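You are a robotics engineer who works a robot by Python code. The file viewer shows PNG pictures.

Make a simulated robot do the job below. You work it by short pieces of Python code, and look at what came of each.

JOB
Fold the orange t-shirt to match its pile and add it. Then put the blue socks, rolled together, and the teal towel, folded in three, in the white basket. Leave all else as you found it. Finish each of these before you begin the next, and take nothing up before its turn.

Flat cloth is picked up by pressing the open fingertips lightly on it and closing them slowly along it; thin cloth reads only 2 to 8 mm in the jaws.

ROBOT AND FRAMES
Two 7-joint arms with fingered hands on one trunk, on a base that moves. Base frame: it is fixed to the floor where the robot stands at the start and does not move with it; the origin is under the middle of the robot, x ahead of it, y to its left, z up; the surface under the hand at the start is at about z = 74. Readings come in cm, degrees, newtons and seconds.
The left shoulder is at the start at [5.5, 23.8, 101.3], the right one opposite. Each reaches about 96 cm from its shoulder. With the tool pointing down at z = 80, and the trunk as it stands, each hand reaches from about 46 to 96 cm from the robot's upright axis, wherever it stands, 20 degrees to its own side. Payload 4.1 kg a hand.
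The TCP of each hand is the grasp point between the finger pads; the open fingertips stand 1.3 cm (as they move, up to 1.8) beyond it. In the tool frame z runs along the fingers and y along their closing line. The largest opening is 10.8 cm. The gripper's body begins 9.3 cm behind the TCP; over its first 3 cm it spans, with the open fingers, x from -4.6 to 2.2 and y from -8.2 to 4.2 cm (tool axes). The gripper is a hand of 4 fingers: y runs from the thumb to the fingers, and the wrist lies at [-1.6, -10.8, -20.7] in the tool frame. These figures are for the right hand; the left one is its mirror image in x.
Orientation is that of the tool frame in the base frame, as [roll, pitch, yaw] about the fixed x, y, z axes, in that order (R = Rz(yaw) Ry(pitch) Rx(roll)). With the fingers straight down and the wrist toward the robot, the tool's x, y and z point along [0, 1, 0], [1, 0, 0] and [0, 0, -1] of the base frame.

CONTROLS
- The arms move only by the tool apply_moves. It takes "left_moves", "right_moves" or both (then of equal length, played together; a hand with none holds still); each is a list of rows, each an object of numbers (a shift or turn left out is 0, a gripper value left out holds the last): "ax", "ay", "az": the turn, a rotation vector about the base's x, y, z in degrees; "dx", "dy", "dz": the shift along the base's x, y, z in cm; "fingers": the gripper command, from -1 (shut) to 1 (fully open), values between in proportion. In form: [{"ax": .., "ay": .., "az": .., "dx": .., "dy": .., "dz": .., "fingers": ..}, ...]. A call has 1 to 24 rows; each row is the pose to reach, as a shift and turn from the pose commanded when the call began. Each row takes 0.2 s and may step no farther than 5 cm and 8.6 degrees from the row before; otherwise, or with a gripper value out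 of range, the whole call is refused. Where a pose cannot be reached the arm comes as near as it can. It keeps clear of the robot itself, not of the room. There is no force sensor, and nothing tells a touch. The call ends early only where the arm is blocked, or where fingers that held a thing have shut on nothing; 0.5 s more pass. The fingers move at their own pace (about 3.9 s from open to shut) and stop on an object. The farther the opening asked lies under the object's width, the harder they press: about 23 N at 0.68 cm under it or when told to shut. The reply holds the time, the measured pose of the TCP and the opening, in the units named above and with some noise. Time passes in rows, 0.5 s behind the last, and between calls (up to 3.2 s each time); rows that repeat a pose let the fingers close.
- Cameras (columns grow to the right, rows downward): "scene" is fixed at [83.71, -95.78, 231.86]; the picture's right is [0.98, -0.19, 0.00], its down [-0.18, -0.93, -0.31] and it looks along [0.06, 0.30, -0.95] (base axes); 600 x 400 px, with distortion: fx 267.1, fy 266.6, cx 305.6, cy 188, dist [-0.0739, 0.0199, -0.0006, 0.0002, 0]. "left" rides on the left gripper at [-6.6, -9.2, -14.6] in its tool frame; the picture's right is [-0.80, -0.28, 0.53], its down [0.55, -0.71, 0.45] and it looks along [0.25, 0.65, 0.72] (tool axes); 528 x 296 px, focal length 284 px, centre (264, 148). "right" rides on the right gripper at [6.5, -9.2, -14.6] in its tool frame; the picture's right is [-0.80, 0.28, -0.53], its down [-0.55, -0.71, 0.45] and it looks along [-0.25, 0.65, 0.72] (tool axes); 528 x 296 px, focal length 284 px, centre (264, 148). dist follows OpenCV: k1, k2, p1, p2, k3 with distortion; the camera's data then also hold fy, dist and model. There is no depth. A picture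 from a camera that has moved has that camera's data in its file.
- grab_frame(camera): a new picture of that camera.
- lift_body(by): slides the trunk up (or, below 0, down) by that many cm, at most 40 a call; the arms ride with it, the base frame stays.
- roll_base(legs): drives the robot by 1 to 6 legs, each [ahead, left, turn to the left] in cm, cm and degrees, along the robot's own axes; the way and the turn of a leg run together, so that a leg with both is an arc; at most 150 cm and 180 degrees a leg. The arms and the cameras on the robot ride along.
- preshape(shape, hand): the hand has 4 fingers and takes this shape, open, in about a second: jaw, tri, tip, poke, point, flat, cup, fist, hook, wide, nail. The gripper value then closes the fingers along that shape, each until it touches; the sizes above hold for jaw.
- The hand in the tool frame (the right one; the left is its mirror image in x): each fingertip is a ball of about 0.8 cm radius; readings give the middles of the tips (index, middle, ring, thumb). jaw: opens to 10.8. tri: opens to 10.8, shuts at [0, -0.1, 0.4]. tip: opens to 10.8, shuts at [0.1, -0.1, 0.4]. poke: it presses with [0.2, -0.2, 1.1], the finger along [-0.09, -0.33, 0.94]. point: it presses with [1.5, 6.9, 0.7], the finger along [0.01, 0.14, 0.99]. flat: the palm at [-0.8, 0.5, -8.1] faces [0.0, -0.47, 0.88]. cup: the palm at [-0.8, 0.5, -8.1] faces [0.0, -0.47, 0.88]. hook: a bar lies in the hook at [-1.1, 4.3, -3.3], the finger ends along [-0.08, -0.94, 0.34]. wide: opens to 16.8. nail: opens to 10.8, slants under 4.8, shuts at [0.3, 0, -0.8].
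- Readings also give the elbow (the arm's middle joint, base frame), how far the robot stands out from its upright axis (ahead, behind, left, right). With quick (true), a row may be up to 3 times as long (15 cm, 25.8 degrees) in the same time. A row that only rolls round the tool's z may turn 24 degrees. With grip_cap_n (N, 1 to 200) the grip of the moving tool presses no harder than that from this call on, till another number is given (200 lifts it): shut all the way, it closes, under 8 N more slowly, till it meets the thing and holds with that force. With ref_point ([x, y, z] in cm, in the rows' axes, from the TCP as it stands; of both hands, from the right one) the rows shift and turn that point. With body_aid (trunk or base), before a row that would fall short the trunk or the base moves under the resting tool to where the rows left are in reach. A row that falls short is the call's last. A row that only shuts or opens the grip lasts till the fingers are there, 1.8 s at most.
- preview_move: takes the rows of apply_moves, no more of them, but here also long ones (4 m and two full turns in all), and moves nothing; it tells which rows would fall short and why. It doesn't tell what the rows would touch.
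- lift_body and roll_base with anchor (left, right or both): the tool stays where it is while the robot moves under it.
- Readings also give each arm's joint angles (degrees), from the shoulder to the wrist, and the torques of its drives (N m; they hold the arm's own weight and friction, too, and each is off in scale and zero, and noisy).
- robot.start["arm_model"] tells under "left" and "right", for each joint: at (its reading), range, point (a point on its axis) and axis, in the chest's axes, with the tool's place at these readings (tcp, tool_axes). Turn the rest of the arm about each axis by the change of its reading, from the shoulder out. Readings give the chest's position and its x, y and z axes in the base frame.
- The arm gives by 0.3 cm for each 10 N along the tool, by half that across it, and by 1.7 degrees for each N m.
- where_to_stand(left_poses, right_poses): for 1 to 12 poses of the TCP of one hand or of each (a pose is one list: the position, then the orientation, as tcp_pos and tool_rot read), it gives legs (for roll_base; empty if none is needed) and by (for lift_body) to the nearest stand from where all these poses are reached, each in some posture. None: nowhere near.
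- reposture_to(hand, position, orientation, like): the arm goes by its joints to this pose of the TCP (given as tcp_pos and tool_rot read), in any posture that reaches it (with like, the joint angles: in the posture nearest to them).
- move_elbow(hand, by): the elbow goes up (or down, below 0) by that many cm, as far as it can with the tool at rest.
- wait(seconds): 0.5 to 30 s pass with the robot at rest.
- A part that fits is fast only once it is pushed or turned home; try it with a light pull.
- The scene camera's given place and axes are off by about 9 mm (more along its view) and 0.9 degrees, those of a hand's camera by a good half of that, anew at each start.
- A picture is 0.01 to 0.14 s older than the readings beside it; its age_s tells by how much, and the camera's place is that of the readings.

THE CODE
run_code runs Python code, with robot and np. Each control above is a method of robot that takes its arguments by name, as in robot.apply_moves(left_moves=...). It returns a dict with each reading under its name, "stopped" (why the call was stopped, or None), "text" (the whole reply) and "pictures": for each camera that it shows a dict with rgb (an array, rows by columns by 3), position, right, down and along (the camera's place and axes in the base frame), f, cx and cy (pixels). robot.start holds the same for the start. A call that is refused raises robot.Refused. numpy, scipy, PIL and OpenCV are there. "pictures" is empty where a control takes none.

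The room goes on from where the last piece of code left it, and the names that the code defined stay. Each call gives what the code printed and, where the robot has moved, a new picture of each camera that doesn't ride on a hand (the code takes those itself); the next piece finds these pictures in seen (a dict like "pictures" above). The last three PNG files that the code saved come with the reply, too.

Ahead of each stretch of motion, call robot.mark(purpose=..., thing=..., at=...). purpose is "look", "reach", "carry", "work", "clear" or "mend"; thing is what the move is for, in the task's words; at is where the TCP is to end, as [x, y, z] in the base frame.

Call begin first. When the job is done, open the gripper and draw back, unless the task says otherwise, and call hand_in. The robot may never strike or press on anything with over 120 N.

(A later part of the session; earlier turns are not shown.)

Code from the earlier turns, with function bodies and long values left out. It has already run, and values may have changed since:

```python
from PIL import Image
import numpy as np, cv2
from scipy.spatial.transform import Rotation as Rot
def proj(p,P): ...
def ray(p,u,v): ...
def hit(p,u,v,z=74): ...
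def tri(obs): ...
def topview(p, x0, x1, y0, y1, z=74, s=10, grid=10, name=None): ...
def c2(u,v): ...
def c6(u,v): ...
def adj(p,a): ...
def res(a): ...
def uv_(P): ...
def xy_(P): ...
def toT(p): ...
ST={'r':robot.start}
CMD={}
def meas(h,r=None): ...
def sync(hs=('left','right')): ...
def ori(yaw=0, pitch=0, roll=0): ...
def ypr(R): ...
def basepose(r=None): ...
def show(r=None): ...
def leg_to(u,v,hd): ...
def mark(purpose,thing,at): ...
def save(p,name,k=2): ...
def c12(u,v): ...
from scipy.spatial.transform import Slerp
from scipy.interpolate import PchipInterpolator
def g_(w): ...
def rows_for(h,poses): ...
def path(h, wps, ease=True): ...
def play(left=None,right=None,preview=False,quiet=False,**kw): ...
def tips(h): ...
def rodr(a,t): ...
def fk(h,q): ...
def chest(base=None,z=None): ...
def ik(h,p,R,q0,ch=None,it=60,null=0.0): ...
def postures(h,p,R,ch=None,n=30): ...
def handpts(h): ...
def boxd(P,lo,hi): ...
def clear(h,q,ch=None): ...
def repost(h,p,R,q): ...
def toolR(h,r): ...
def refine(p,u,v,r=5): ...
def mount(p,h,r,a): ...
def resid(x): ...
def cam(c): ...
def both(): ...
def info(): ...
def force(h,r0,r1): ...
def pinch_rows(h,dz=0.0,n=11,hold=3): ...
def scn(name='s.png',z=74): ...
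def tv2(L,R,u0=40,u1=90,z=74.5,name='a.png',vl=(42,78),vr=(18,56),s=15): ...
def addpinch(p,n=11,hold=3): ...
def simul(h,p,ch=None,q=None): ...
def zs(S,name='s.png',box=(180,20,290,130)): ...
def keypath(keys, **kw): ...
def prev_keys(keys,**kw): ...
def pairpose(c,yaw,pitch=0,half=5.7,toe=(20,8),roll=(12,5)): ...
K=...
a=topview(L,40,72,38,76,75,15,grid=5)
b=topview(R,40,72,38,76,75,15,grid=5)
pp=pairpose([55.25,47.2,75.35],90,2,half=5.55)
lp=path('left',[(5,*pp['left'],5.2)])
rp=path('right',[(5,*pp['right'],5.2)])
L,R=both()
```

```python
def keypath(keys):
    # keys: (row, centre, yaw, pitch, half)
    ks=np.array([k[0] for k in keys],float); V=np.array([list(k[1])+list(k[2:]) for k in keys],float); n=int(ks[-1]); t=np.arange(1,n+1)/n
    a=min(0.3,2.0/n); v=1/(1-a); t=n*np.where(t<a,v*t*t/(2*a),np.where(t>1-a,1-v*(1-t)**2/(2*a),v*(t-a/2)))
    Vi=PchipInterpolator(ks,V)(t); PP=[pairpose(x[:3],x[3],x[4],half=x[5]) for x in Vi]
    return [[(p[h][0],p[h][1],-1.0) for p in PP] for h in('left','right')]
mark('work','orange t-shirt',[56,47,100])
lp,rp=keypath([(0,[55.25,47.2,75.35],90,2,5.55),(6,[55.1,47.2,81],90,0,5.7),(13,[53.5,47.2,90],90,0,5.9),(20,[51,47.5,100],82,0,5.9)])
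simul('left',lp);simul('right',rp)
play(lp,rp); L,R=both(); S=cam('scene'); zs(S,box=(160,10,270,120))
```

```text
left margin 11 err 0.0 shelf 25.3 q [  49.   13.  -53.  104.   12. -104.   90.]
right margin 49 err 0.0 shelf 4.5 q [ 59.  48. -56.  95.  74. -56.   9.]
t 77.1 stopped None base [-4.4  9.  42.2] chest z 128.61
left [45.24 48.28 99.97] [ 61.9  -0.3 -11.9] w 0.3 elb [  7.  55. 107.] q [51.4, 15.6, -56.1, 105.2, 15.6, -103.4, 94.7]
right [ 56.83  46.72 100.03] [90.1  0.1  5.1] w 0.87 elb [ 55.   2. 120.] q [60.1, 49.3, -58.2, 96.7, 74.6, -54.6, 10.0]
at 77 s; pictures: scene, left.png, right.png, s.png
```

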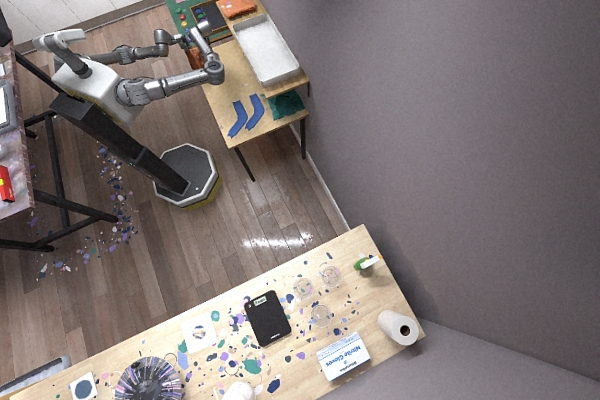

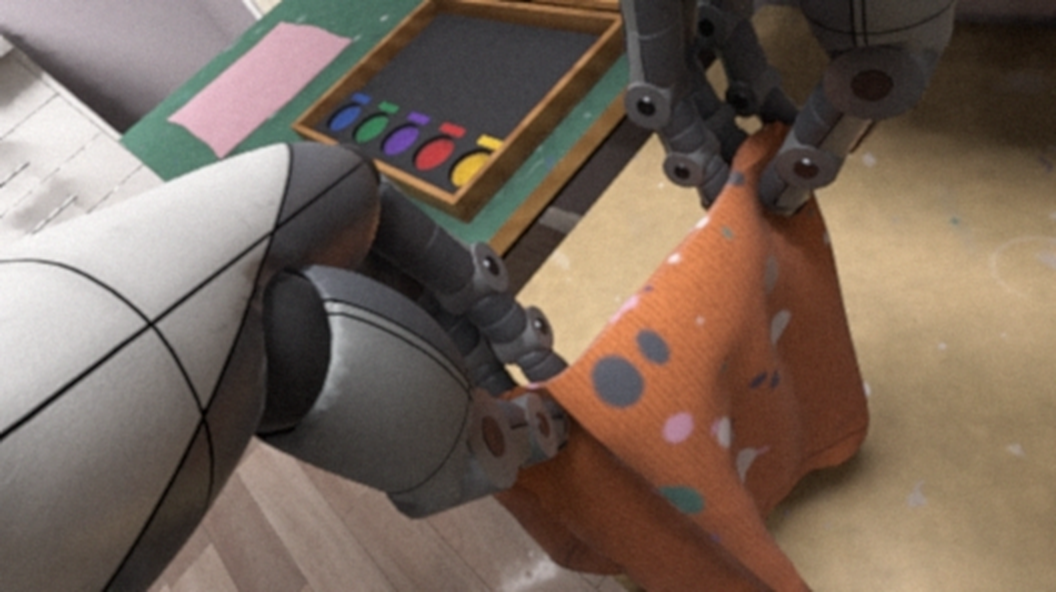

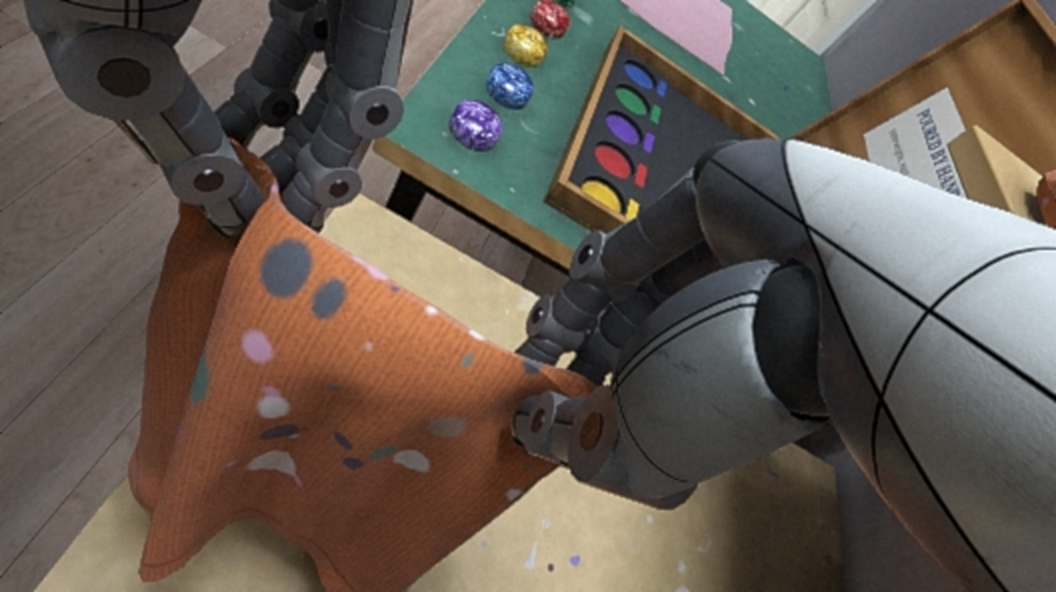

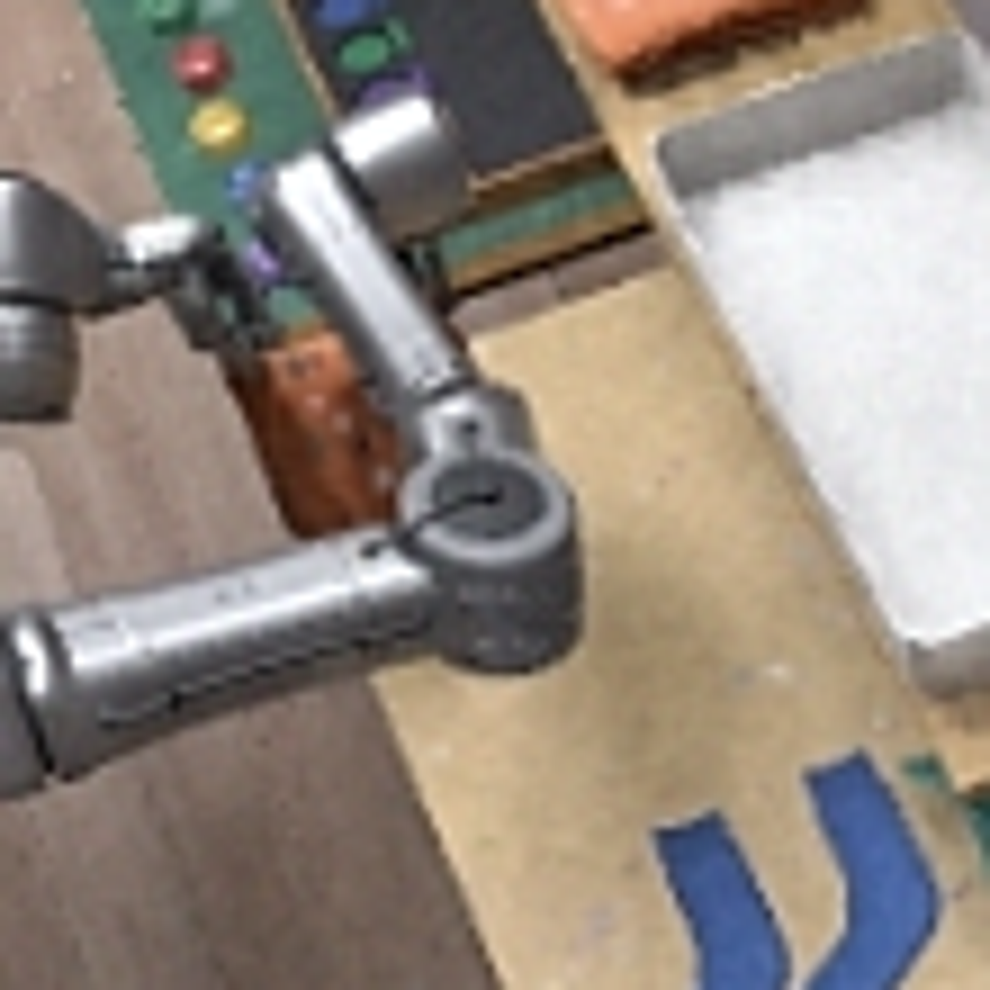

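```python
def inpair(P,c=[51,47.5,100],yaw=82): return Rot.from_euler('z',-yaw,degrees=True).apply(np.array(P)-c).round(1)
for nm,a,b in [('grey',(618,381),(286,268)),('pink',(679,428),(257,346)),('teal',(682,500),(200,378)),('white',(722,431),(273,407)),('whitehem',(746,462),(272,462)),('white3',(780,325),(411,459)),('beige',(771,272),(446,425))]:
    X,e=tri([(L,*c2(*a)),(R,*c2(*b))]); print(nm,inpair(X),e)
for nm,c,uv in [('Lr corner',L,(866,440)),('Lr2',L,(800,477)),('Lmid',L,(765,522)),('Ll',L,(560,565)),('Ll2',L,(620,575)),('Rl',R,(131,485)),('Rl2',R,(150,512)),('Rtip',R,(145,578)),('Rmid',R,(245,512)),('Rm2',R,(310,553)),('Rr',R,(410,590))]:
    print(nm,inpair(hit(c,*c2(*uv),79.5)))
info()
```

```text
grey [-1.3  3.   0.1] [0.04 0.04]
pink [-2.8  2.4 -2.1] [0.02 0.02]
teal [-3.5  3.8 -5.3] [0.03 0.03]
white [-3.2  1.2 -4.2] [0.09 0.09]
whitehem [-3.2  0.5 -9.1] [0.11 0.11]
white3 [-1.7 -3.6 -5. ] [0.05 0.05]
beige [-1.4 -3.7 -1.7] [0.07 0.07]
Lr corner [ -4.   -7.3 -20.5]
Lr2 [ -2.8  -3.2 -20.5]
Lmid [ -3.1   0.2 -20.5]
Ll [  3.4  10.7 -20.5]
Ll2 [  0.5   8.3 -20.5]
Rl [ -4.9   6.3 -20.5]
Rl2 [ -5.4   4.7 -20.5]
Rtip [ -7.8   2.6 -20.5]
Rmid [ -3.    0.9 -20.5]
Rm2 [ -2.9  -3.2 -20.5]
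Rr [ -1.7  -9.1 -20.5]
left tips [[-1.02, 1.0, 0.49], [0.96, 1.19, 0.55], [2.68, 0.75, -0.2], [-0.28, -0.62, 0.17]] tipz [99.7  99.23 99.61 99.86] err [ 0.08 -0.04 -0.03] tq [25.09, 1.4, 9.44, 5.53, -1.7, 0.28, 0.08]
right tips [[1.05, 1.22, 0.42], [-0.97, 1.35, 0.38], [-2.74, 0.91, 0.13], [0.16, -0.68, 0.18]] tipz [99.71 99.57 99.66 99.86] err [-0.01  0.04  0.03] tq [23.37, 9.02, 12.67, 1.98, -0.7, 0.6, -0.3]
at 77 s; pictures: none, as the robot has not moved
```

```python
mark('carry','orange t-shirt',[72,54,136])
lp,rp=keypath([(0,[51,47.5,100],82,0,5.9),(8,[46,50,115],62,8,5.9),(18,[41,51.5,136],43,15,5.9)])
simul('left',lp);simul('right',rp)
r=play(lp,rp)
if not r['stopped']:
    ST['r']=robot.roll_base(legs=[leg_to(9,60,1)]); show(); sync()
L,R=both(); S=cam('scene'); zs(S,box=(160,0,270,110))
```

```text
left margin 12 err 0.0 shelf 25.3 q [  74.   39.  -25.  120.   58. -102.   55.]
right margin 18 err 0.0 shelf 13.4 q [ 89.  48. -48. 121.  59. -97.  76.]
t 82.0 stopped None base [-4.4  9.  42.2] chest z 128.57
left [ 37.01  55.83 135.91] [22.4 14.  -6.7] w 0.0 elb [  2.  67. 129.] q [75.6, 41.8, -27.7, 120.5, 59.9, -99.4, 57.4]
right [ 45.03  47.27 135.97] [51.4 14.6  2.8] w 0.74 elb [ 54.   8. 137.] q [88.7, 48.6, -47.8, 121.4, 59.3, -96.8, 75.8]
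t 86.0 stopped None base [ 7.9 61.1  2.4] chest z 128.57
left [ 69.81  70.24 135.93] [-17.5  14.   -6.7] w 0.0 elb [ 50. 102. 129.] q [75.6, 41.8, -27.6, 120.5, 59.9, -99.4, 57.5]
right [ 70.4   58.52 135.98] [11.4 14.6  2.8] w 0.67 elb [ 53.  23. 137.] q [88.7, 48.6, -47.8, 121.5, 59.4, -96.9, 75.8]
at 87 s; pictures: scene, left.png, right.png, s.png
```

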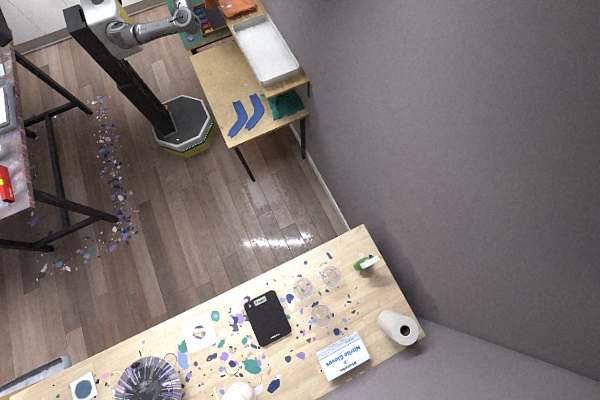

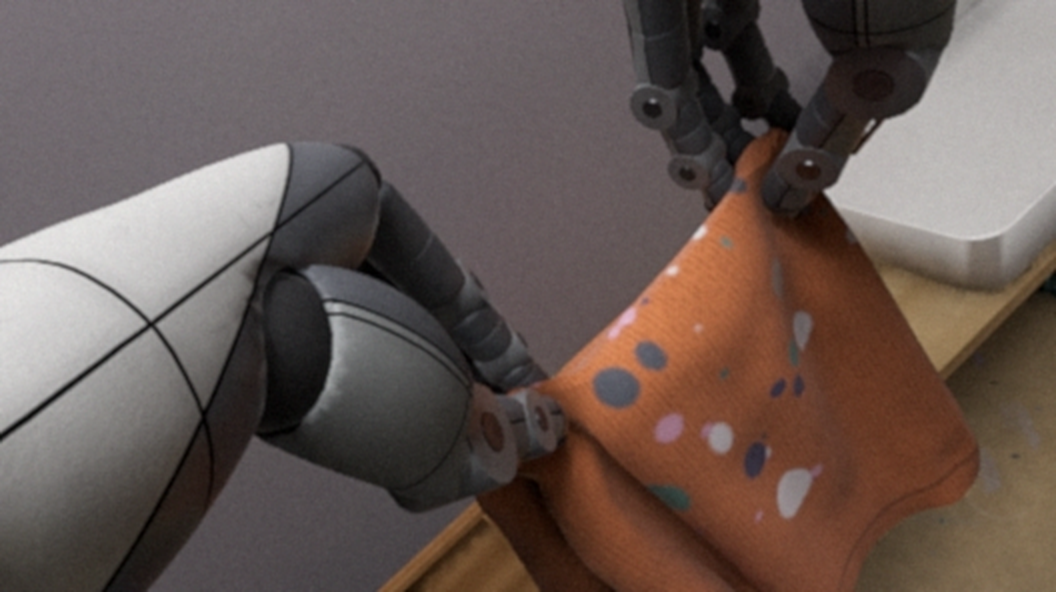

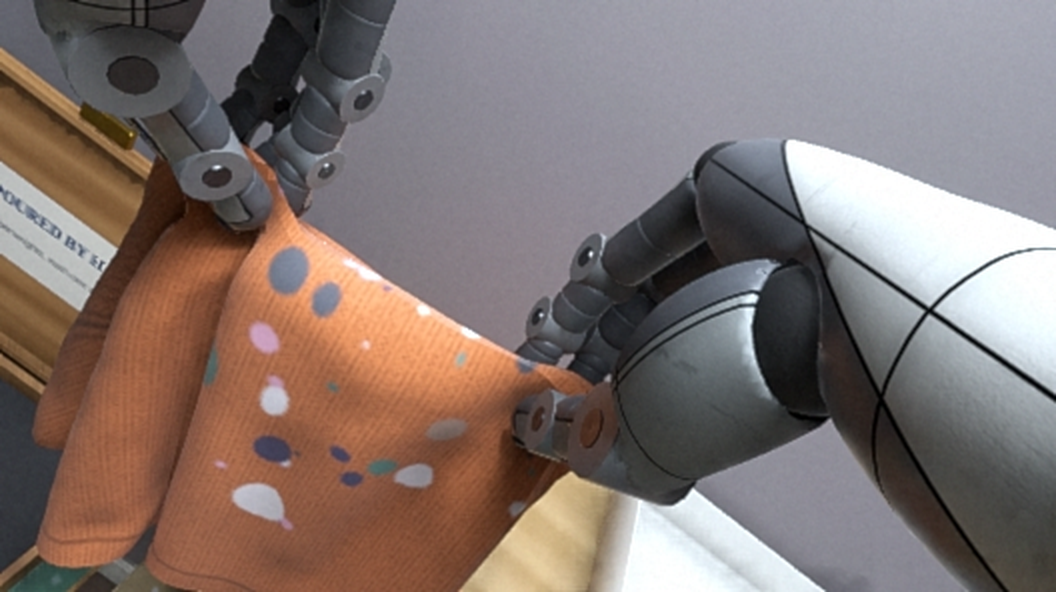

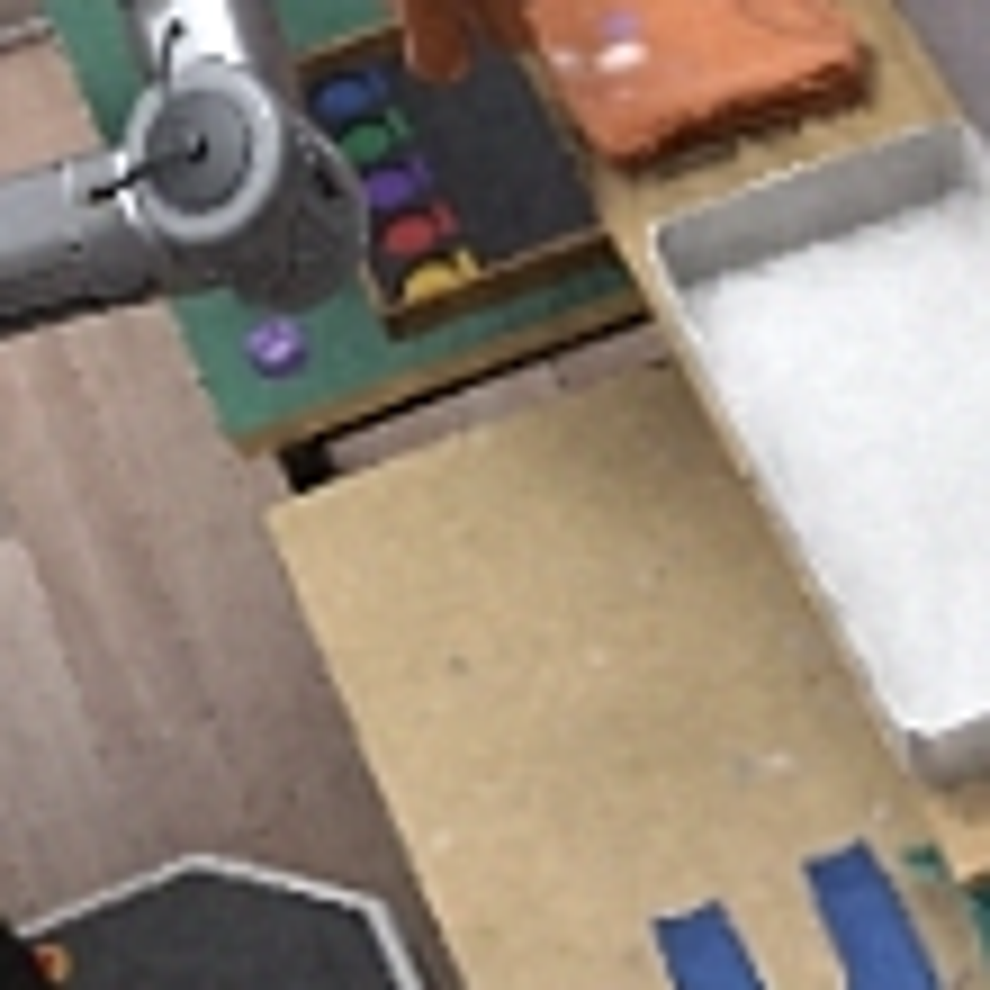

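```python
cL,cR_=meas('left')[0],meas('right')[0]; C=(cL+cR_)/2; print(C)
for nm,c,uv in [('Lr corner',L,(977,460)),('Lr2',L,(965,500)),('Lmid',L,(875,540)),('Rl',R,(42,550)),('Rl2',R,(150,560)),('Rcollar',R,(36,435)),('Rr',R,(460,592))]:
    print(nm,[inpair(hit(c,*c2(*uv),z),C,3).tolist() for z in (115.5,120)])
for nm,a,b in [('whitehem',(793,492),(258,502)),('teal',(672,497),(210,365)),('navy',(755,459),(272,448))]:
    X,e=tri([(L,*c2(*a)),(R,*c2(*b))]); print(nm,inpair(X,C,3),e)
for u,v in [(945,377),(1056,258)]: print('shelf edge',hit(L,*c2(u,v),107).round(1), hit(L,*c2(u,v),106.2).round(1))
for u,v in [(570,472),(625,490)]: print('shelf back',hit(R,*c2(u,v),107).round(1))
def c9(u,v,b=(160,0)): return b[0]+(u+.5)/9-.5,b[1]+(v+.5)/9-.5
print('basket corner',tri([(L,*c2(982,238)),(S,*c9(655,232))]))
print('pile corners',[hit(S,*c9(*uv),111.5).round(1) for uv in [(610,150),(858,45)]], 'shelf',hit(S,*c9(560,120),107).round(1))
print('shirt low',hit(S,*c9(440,80),115.5).round(1))
```

```text
[ 70.10683585  64.3772164  135.955     ]
Lr corner [[-3.1, -9.4, -20.5], [-4.5, -7.3, -16.0]]
Lr2 [[-3.8, -7.2, -20.5], [-5.1, -5.4, -16.0]]
Lmid [[-2.1, -2.8, -20.5], [-3.7, -1.7, -16.0]]
Rl [[-4.0, 6.6, -20.5], [-5.3, 5.4, -16.0]]
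Rl2 [[-2.1, 2.8, -20.5], [-3.7, 2.2, -16.0]]
Rcollar [[-0.3, 11.1, -20.5], [-2.2, 9.3, -16.0]]
Rr [[5.3, -12.0, -20.5], [2.7, -10.6, -16.0]]
whitehem [ -2.2   0.  -10.6] [0.11 0.11]
teal [-1.6  3.9 -5.9] [0.03 0.03]
navy [-1.9  0.6 -7.4] [0.07 0.07]
shelf edge [ 75.2  46.9 107. ] [ 75.6  46.5 106.2]
shelf edge [ 75.9  34.  107. ] [ 76.2  33.3 106.2]
shelf back [ 98.5  45.  107. ]
shelf back [101.5  38.4 107. ]
basket corner (array([ 77.53365424,  38.91282878, 112.81218666]), array([0.02, 0.02]))
pile corners [array([ 77.5,  49.9, 111.5]), array([ 97.4,  51.9, 111.5])] shelf [ 76.   60.7 107. ]
shirt low [ 68.3  56.9 115.5]
at 87 s; pictures: none, as the robot has not moved
```

```python
def keypath0(keys,yaw0,pitch0,half0=5.9):
    # start from the commanded pose of both hands, blending out the small offset
    c=(CMD['left'][0]+CMD['right'][0])/2; pp=pairpose(c,yaw0,pitch0,half=half0); out=keypath([(0,c,yaw0,pitch0,half0)]+keys)
    for h,p in zip(('left','right'),out):
        dp=CMD[h][0]-pp[h][0]; dr=(CMD[h][1]*pp[h][1].inv()).as_rotvec(); n=len(p)
        for i in range(n):
            w=1-(i+1)/n; p[i]=(p[i][0]+w*dp,Rot.from_rotvec(w*dr)*p[i][1],p[i][2])
    return out
mark('carry','orange t-shirt',[77.6,53.5,114.2])
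lp,rp=keypath0([(8,[86,61.3,138.5],4,24,5.8),(15,[97,60.6,135.5],4,30,5.8)],3.2,15)
simul('left',lp);simul('right',rp)
play(lp,rp); L,R=both(); S=cam('scene'); zs(S,box=(190,0,290,60))
```

```text
left margin 17 err 0.0 shelf 15.2 q [ 85.  26. -40.  66.  43. -60.  31.]
right margin 19 err 0.0 shelf 15.0 q [ 87.  38. -55.  74.  42. -58.  49.]
t 90.5 stopped None base [ 7.9 61.1  2.4] chest z 128.58
left [ 96.64  66.36 135.54] [-18.9  27.9  -0.6] w 0.0 elb [ 54.  90. 131.] q [85.3, 25.9, -39.6, 66.9, 42.2, -61.2, 31.0]
right [ 97.39  54.8  135.49] [13.1 29.7  0.5] w 0.47 elb [ 55.  28. 134.] q [86.6, 39.1, -54.8, 75.3, 41.6, -58.7, 49.4]
at 92 s; pictures: scene, left.png, right.png, s.png
```

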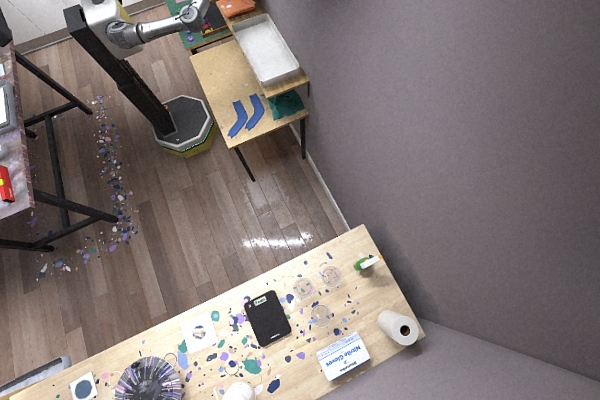

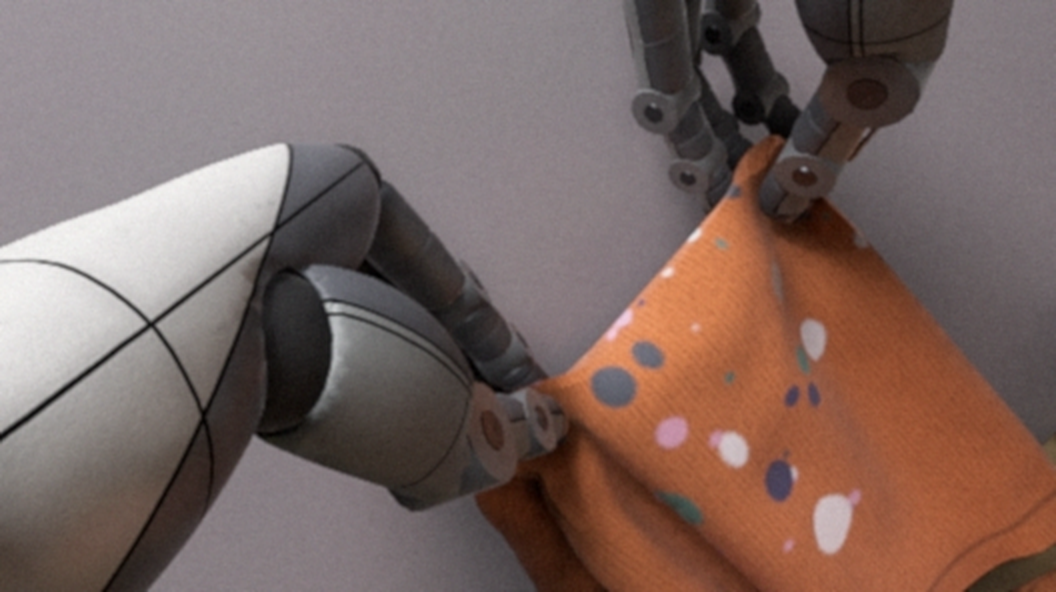

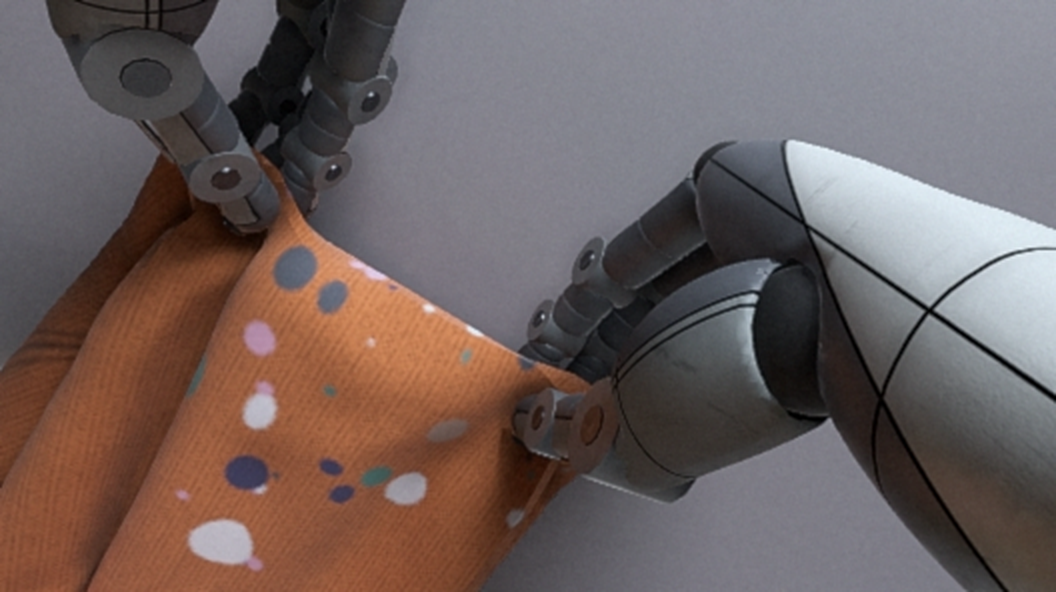

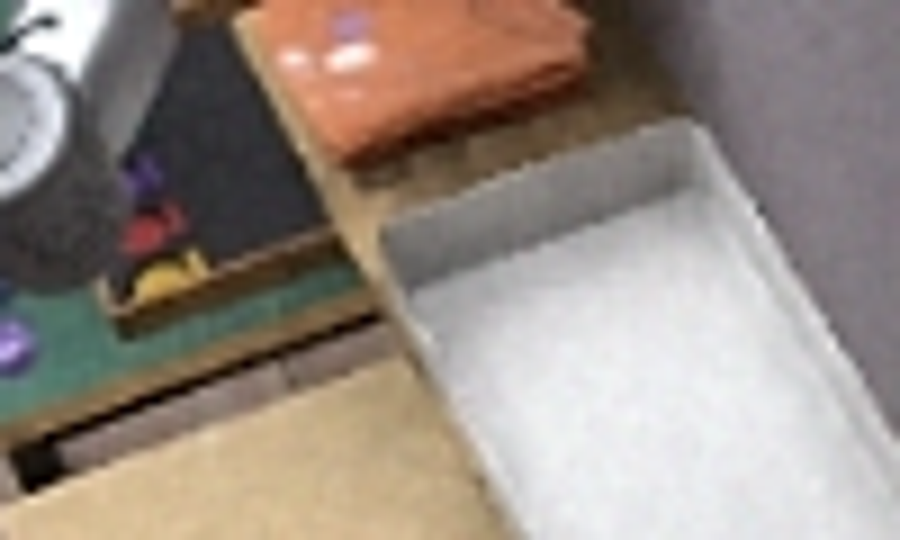

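```python
lp,rp=keypath0([(4,[95.8,60.5,132.3],4,30,5.8),(12,[87.5,60,124.3],4,30,5.8),(19,[80.8,59.6,117.8],4,30,5.8),(24,[77.4,59.4,114.8],4,30,5.8)],4,30,5.8)
simul('left',lp);simul('right',rp)
play(lp,rp); info(); L,R=both(); S=cam('scene'); zs(S,box=(190,0,290,60))
```

```text
left margin 28 err 0.0 shelf 0.4 q [ 51.  31. -45. 116.  15. -74.  53.]
right margin 23 err 0.0 shelf 0.0 q [ 57.  49. -58. 121.  12. -73.  74.]
t 97.6 stopped None base [ 7.9 61.1  2.4] chest z 128.49
left [ 77.    65.13 114.82] [-18.9  27.9  -0.6] w 0.0 elb [ 46.  99. 111.] q [51.9, 31.0, -45.7, 116.6, 14.6, -74.7, 53.2]
right [ 77.79  53.51 114.77] [13.1 29.7  0.5] w 0.42 elb [ 48.  17. 118.] q [56.2, 48.8, -57.3, 121.8, 11.9, -73.3, 73.5]
left tips [[-0.05, 1.07, 0.53], [1.03, 0.87, 0.41], [2.7, 0.55, -0.21], [-0.27, -0.41, 0.23]] tipz [114.85 114.86 115.24 114.43] err [ 0.   -0.06  0.02] tq [25.39, 6.48, 10.44, 3.92, -1.54, 0.54, 0.09]
right tips [[0.91, 1.26, 0.59], [-0.97, 1.39, 0.45], [-2.67, 0.54, 0.1], [0.12, -0.59, 0.18]] tipz [114.89 115.06 114.93 114.32] err [-0.01 -0.11 -0.03] tq [20.62, 8.11, 11.86, 2.25, -1.26, 0.0, -0.27]
at 98 s; pictures: scene, left.png, right.png, s.png
```

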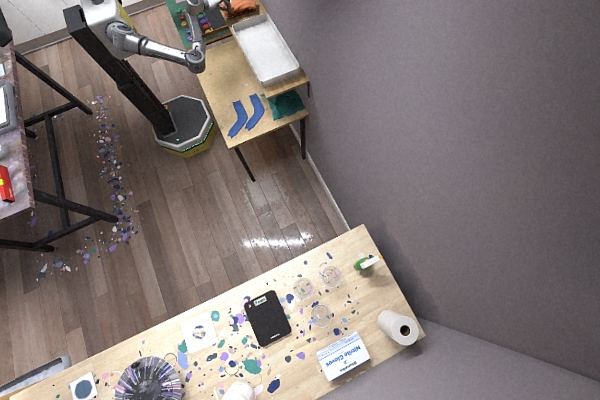

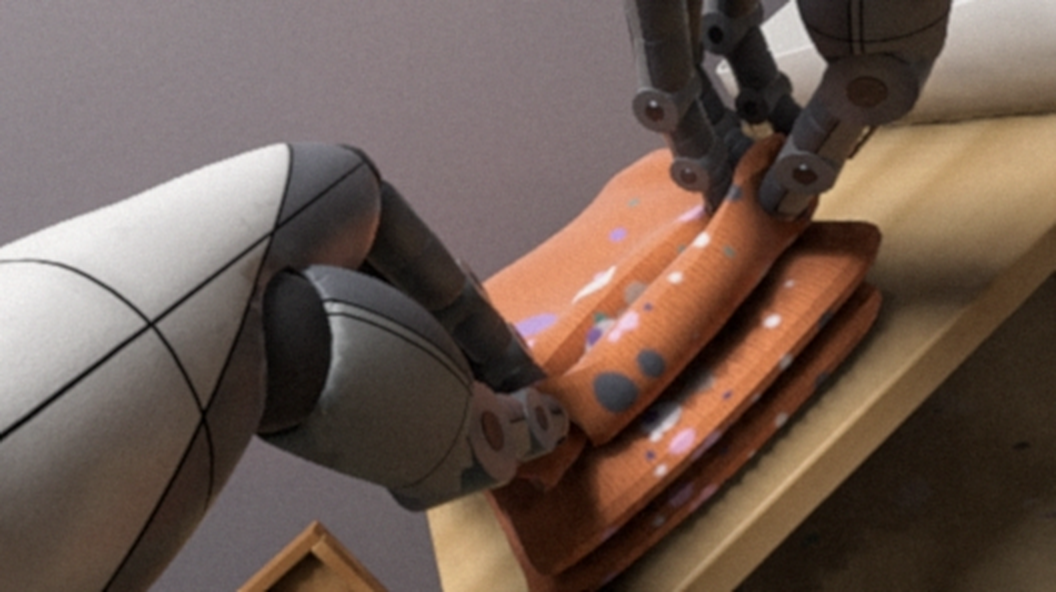

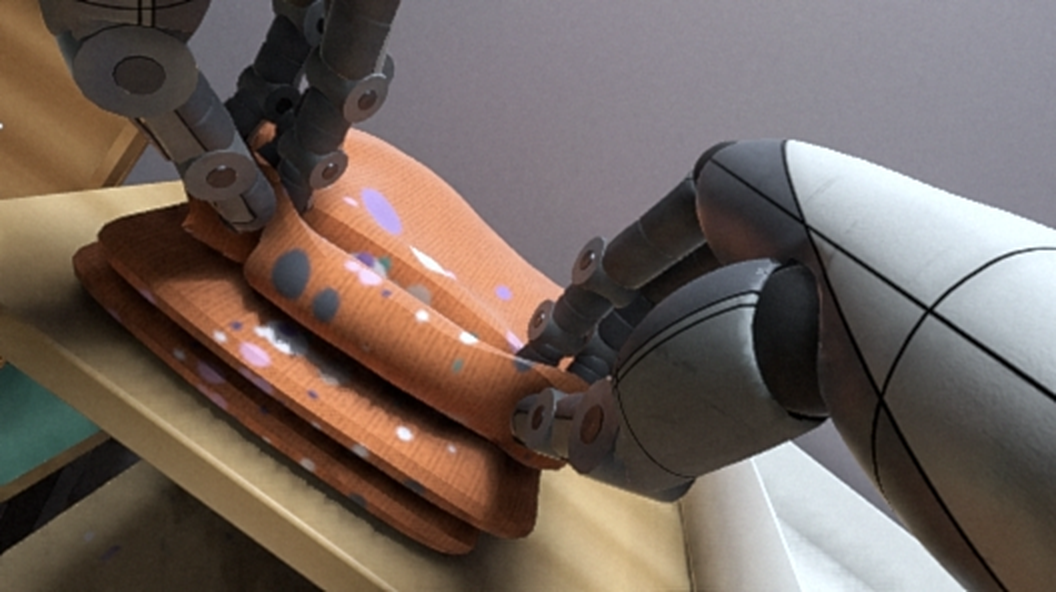

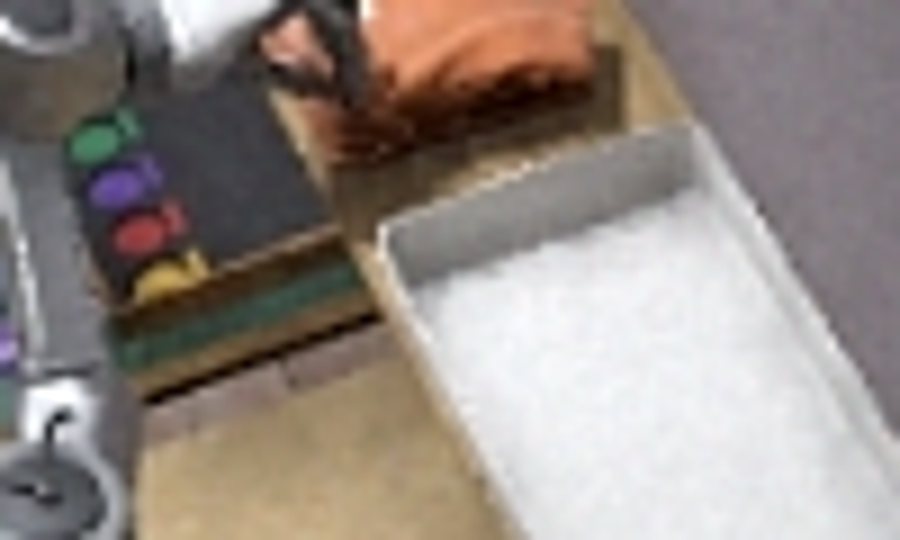

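```python
for nm,a,b in [('pile pink',(682,441),(255,354)),('pile white dot',(771,321),(404,433)),('pile small',(660,471),(221,336)),('pile corner r',(879,232),(530,535)),('pile corner l',(535,572),(100,238)),('grey',(615,391),(291,273)),('grey2',(651,363),(326,304)),('purple small',(617,235),(503,293)),('purple',(535,326),(381,211)),('white',(595,284),(432,262)),('low pile',(780,420),(307,465))]:
    X,e=tri([(L,*c2(*a)),(R,*c2(*b))]); print(nm,X.round(1),e)
topview(S,70,105,40,75,112,24,grid=5,name='a.png');
```

```text
pile pink [ 76.1  61.8 111. ] [0.02 0.02]
pile white dot [ 77.1  56.6 111.4] [0.04 0.04]
pile small [ 76.1  63.  110.8] [0. 0.]
pile corner r [ 77.8  51.1 110.6] [0.03 0.03]
pile corner l [ 77.   68.4 110.3] [0.09 0.09]
grey [ 76.8  62.4 113.7] [0.03 0.03]
grey2 [ 76.6  60.9 113.6] [0.03 0.03]
purple small [ 85.2  57.  114.5] [0.05 0.05]
purple [ 82.4  62.8 115. ] [0.01 0.01]
white [ 81.8  59.9 114.8] [0.01 0.01]
low pile [ 76.6  58.5 108.3] [0.03 0.03]
at 98 s; pictures: a.png
```

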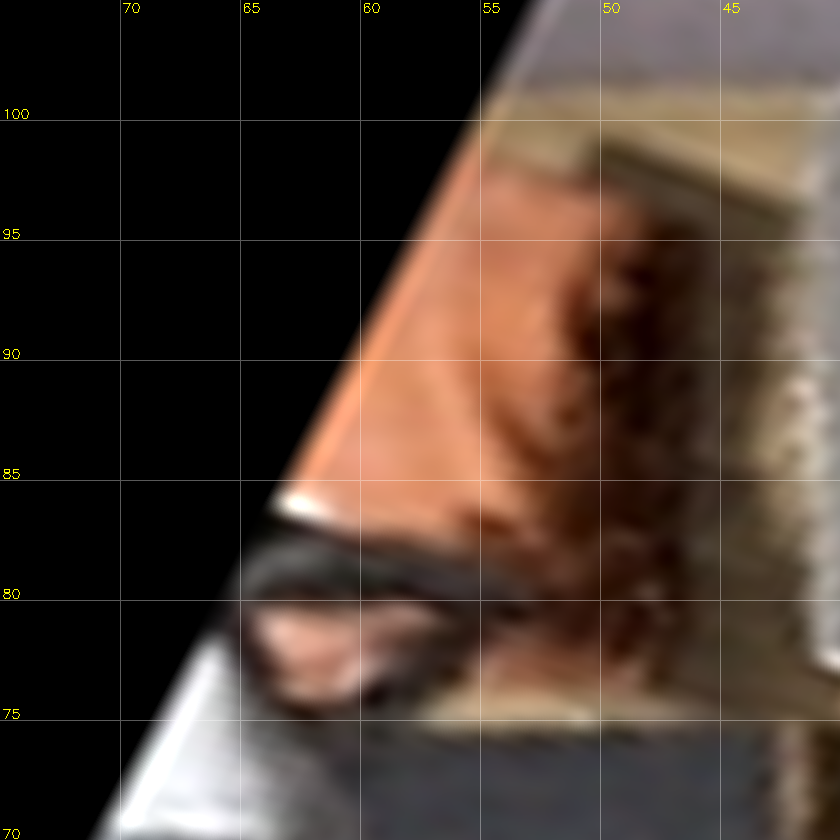

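```python
mark('clear','orange t-shirt',[64,48,128])
pp=pairpose([77.2,59.8,114.2],4,30,half=5.9)
lp=path('left',[(3,*pp['left'],None),(8,pp['left'][0]+[-0.1,0,0.2],None,2.6),(13,pp['left'][0]+[-3,1,4],None,4.6),(23,[66,73,126],ori(0,5),7)])
rp=path('right',[(3,*pp['right'],None),(8,pp['right'][0]+[-0.1,0,0.2],None,2.6),(13,pp['right'][0]+[-3,-1,4],None,4.6),(23,[66,47,126],ori(0,5),7)])
simul('left',lp);simul('right',rp)
play(lp,rp); L,R=both()
a=topview(L,70,105,42,78,114,16,grid=5); b=topview(R,70,105,42,78,114,16,grid=5); Image.fromarray(np.hstack([a,b])).save('a.png')
```

```text
left margin 0 err 0.01 shelf 0.7 q [  72.   42.  -38.  129.   55. -115.   76.]
right margin 7 err 0.0 shelf 1.0 q [  73.   57.  -42.  134.   62. -108.   82.]
t 104.3 stopped None base [ 7.9 61.1  2.4] chest z 128.88
left [ 66.04  72.99 126.  ] [0.1 5.  0.1] w 6.95 elb [ 49. 103. 128.] q [73.2, 44.3, -40.8, 130.2, 56.3, -112.7, 78.7]
right [ 66.02  46.95 125.99] [0.2 5.1 0.1] w 7.01 elb [ 48.  14. 134.] q [77.4, 62.1, -48.6, 135.7, 64.1, -101.3, 85.3]
at 104 s; pictures: scene, left.png, right.png, a.png
```

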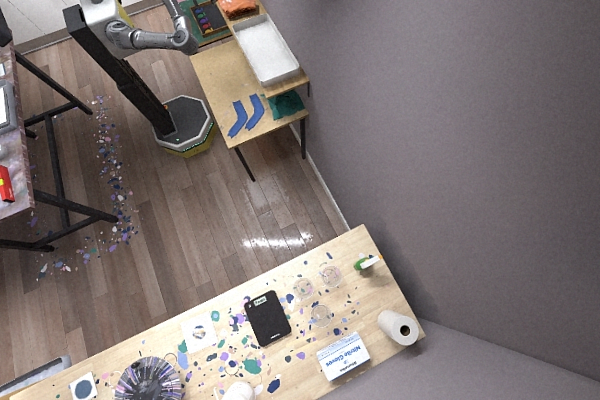

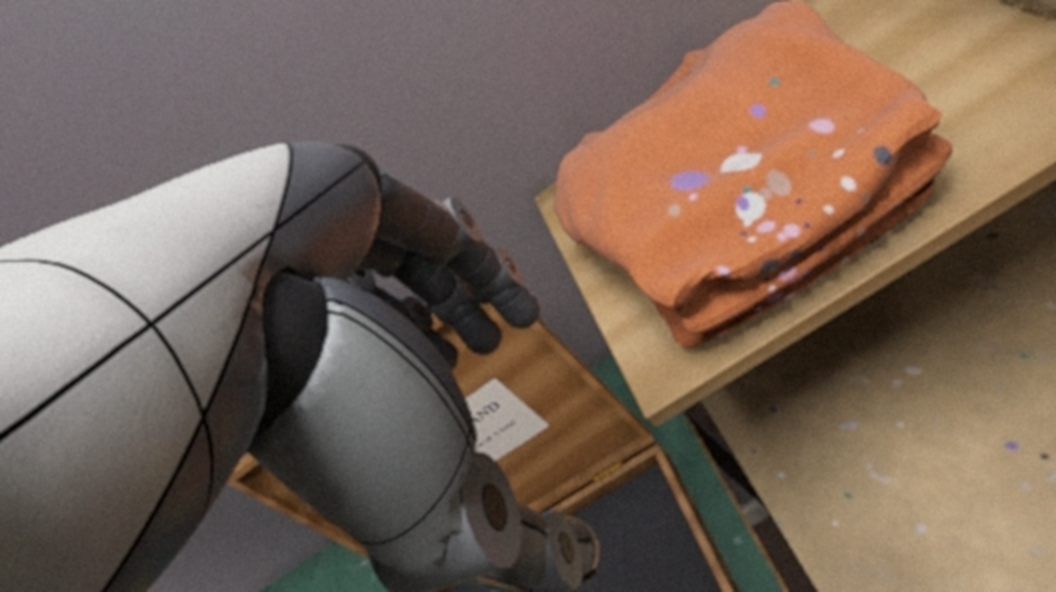

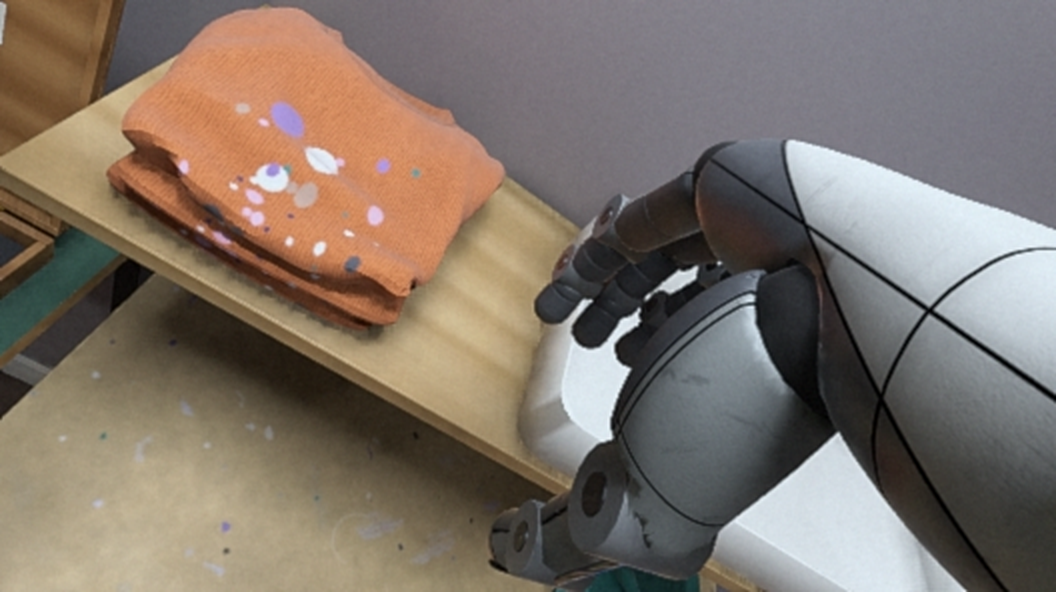

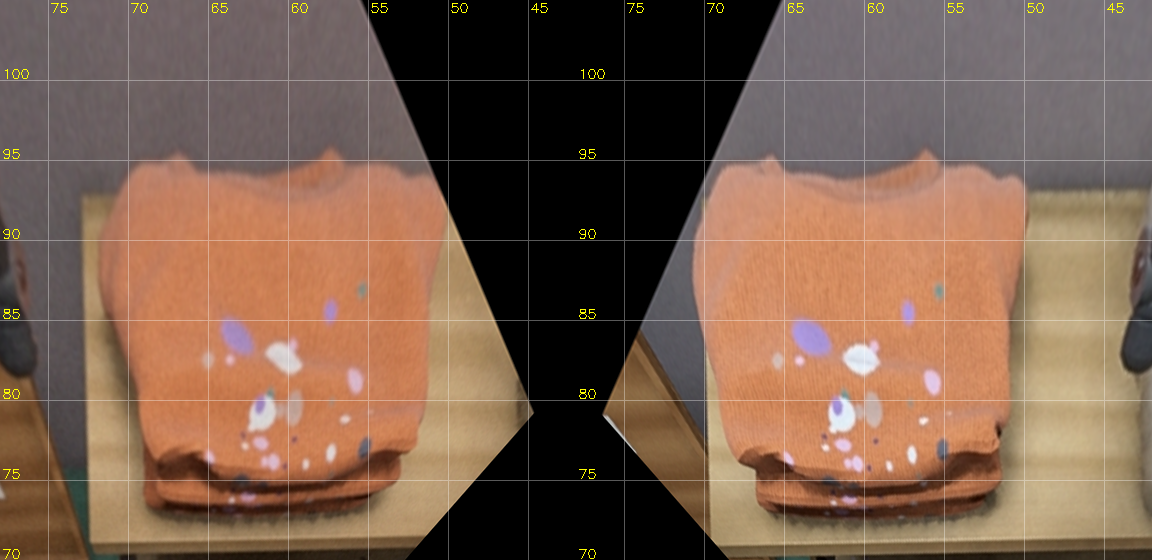

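```python
def avgcam(c,n=6):
    ps=[cam(c) for i in range(n)]; q=dict(ps[0]); q['rgb']=np.mean([p['rgb'] for p in ps],0).round().astype(np.uint8); return q
L,R,S=avgcam('left'),avgcam('right'),avgcam('scene')
def crop(p,box,k,name=None,gain=1.0):
    im=Image.fromarray(np.clip(p['rgb']*gain,0,255).astype(np.uint8)).crop(box).resize(((box[2]-box[0])*k,(box[3]-box[1])*k),Image.BICUBIC)
    if name: im.save(name)
    return np.array(im)
def enh(a):
    lab=cv2.cvtColor(a,cv2.COLOR_RGB2LAB); lab[...,0]=cv2.createCLAHE(3.0,(4,4)).apply(lab[...,0]); return cv2.cvtColor(lab,cv2.COLOR_LAB2RGB)
Image.fromarray(enh(crop(L,(265,0,490,185),5))).save('a.png'); Image.fromarray(enh(crop(R,(40,0,265,185),5))).save('b.png'); Image.fromarray(enh(crop(S,(205,0,275,35),14))).save('c.png')
print(ST['r']['t'],robot.grab_frame(camera='scene')['t'])
```

```text
Traceback (most recent call last):
  File "code40", line 12, in <module>
    print(ST['r']['t'],robot.grab_frame(camera='scene')['t'])
                       ~~~~~~~~~~~~~~~~~~~~~~~~~~~~~~~~^^^^^
KeyError: 't'
at 104 s; pictures: a.png, b.png, c.png
```

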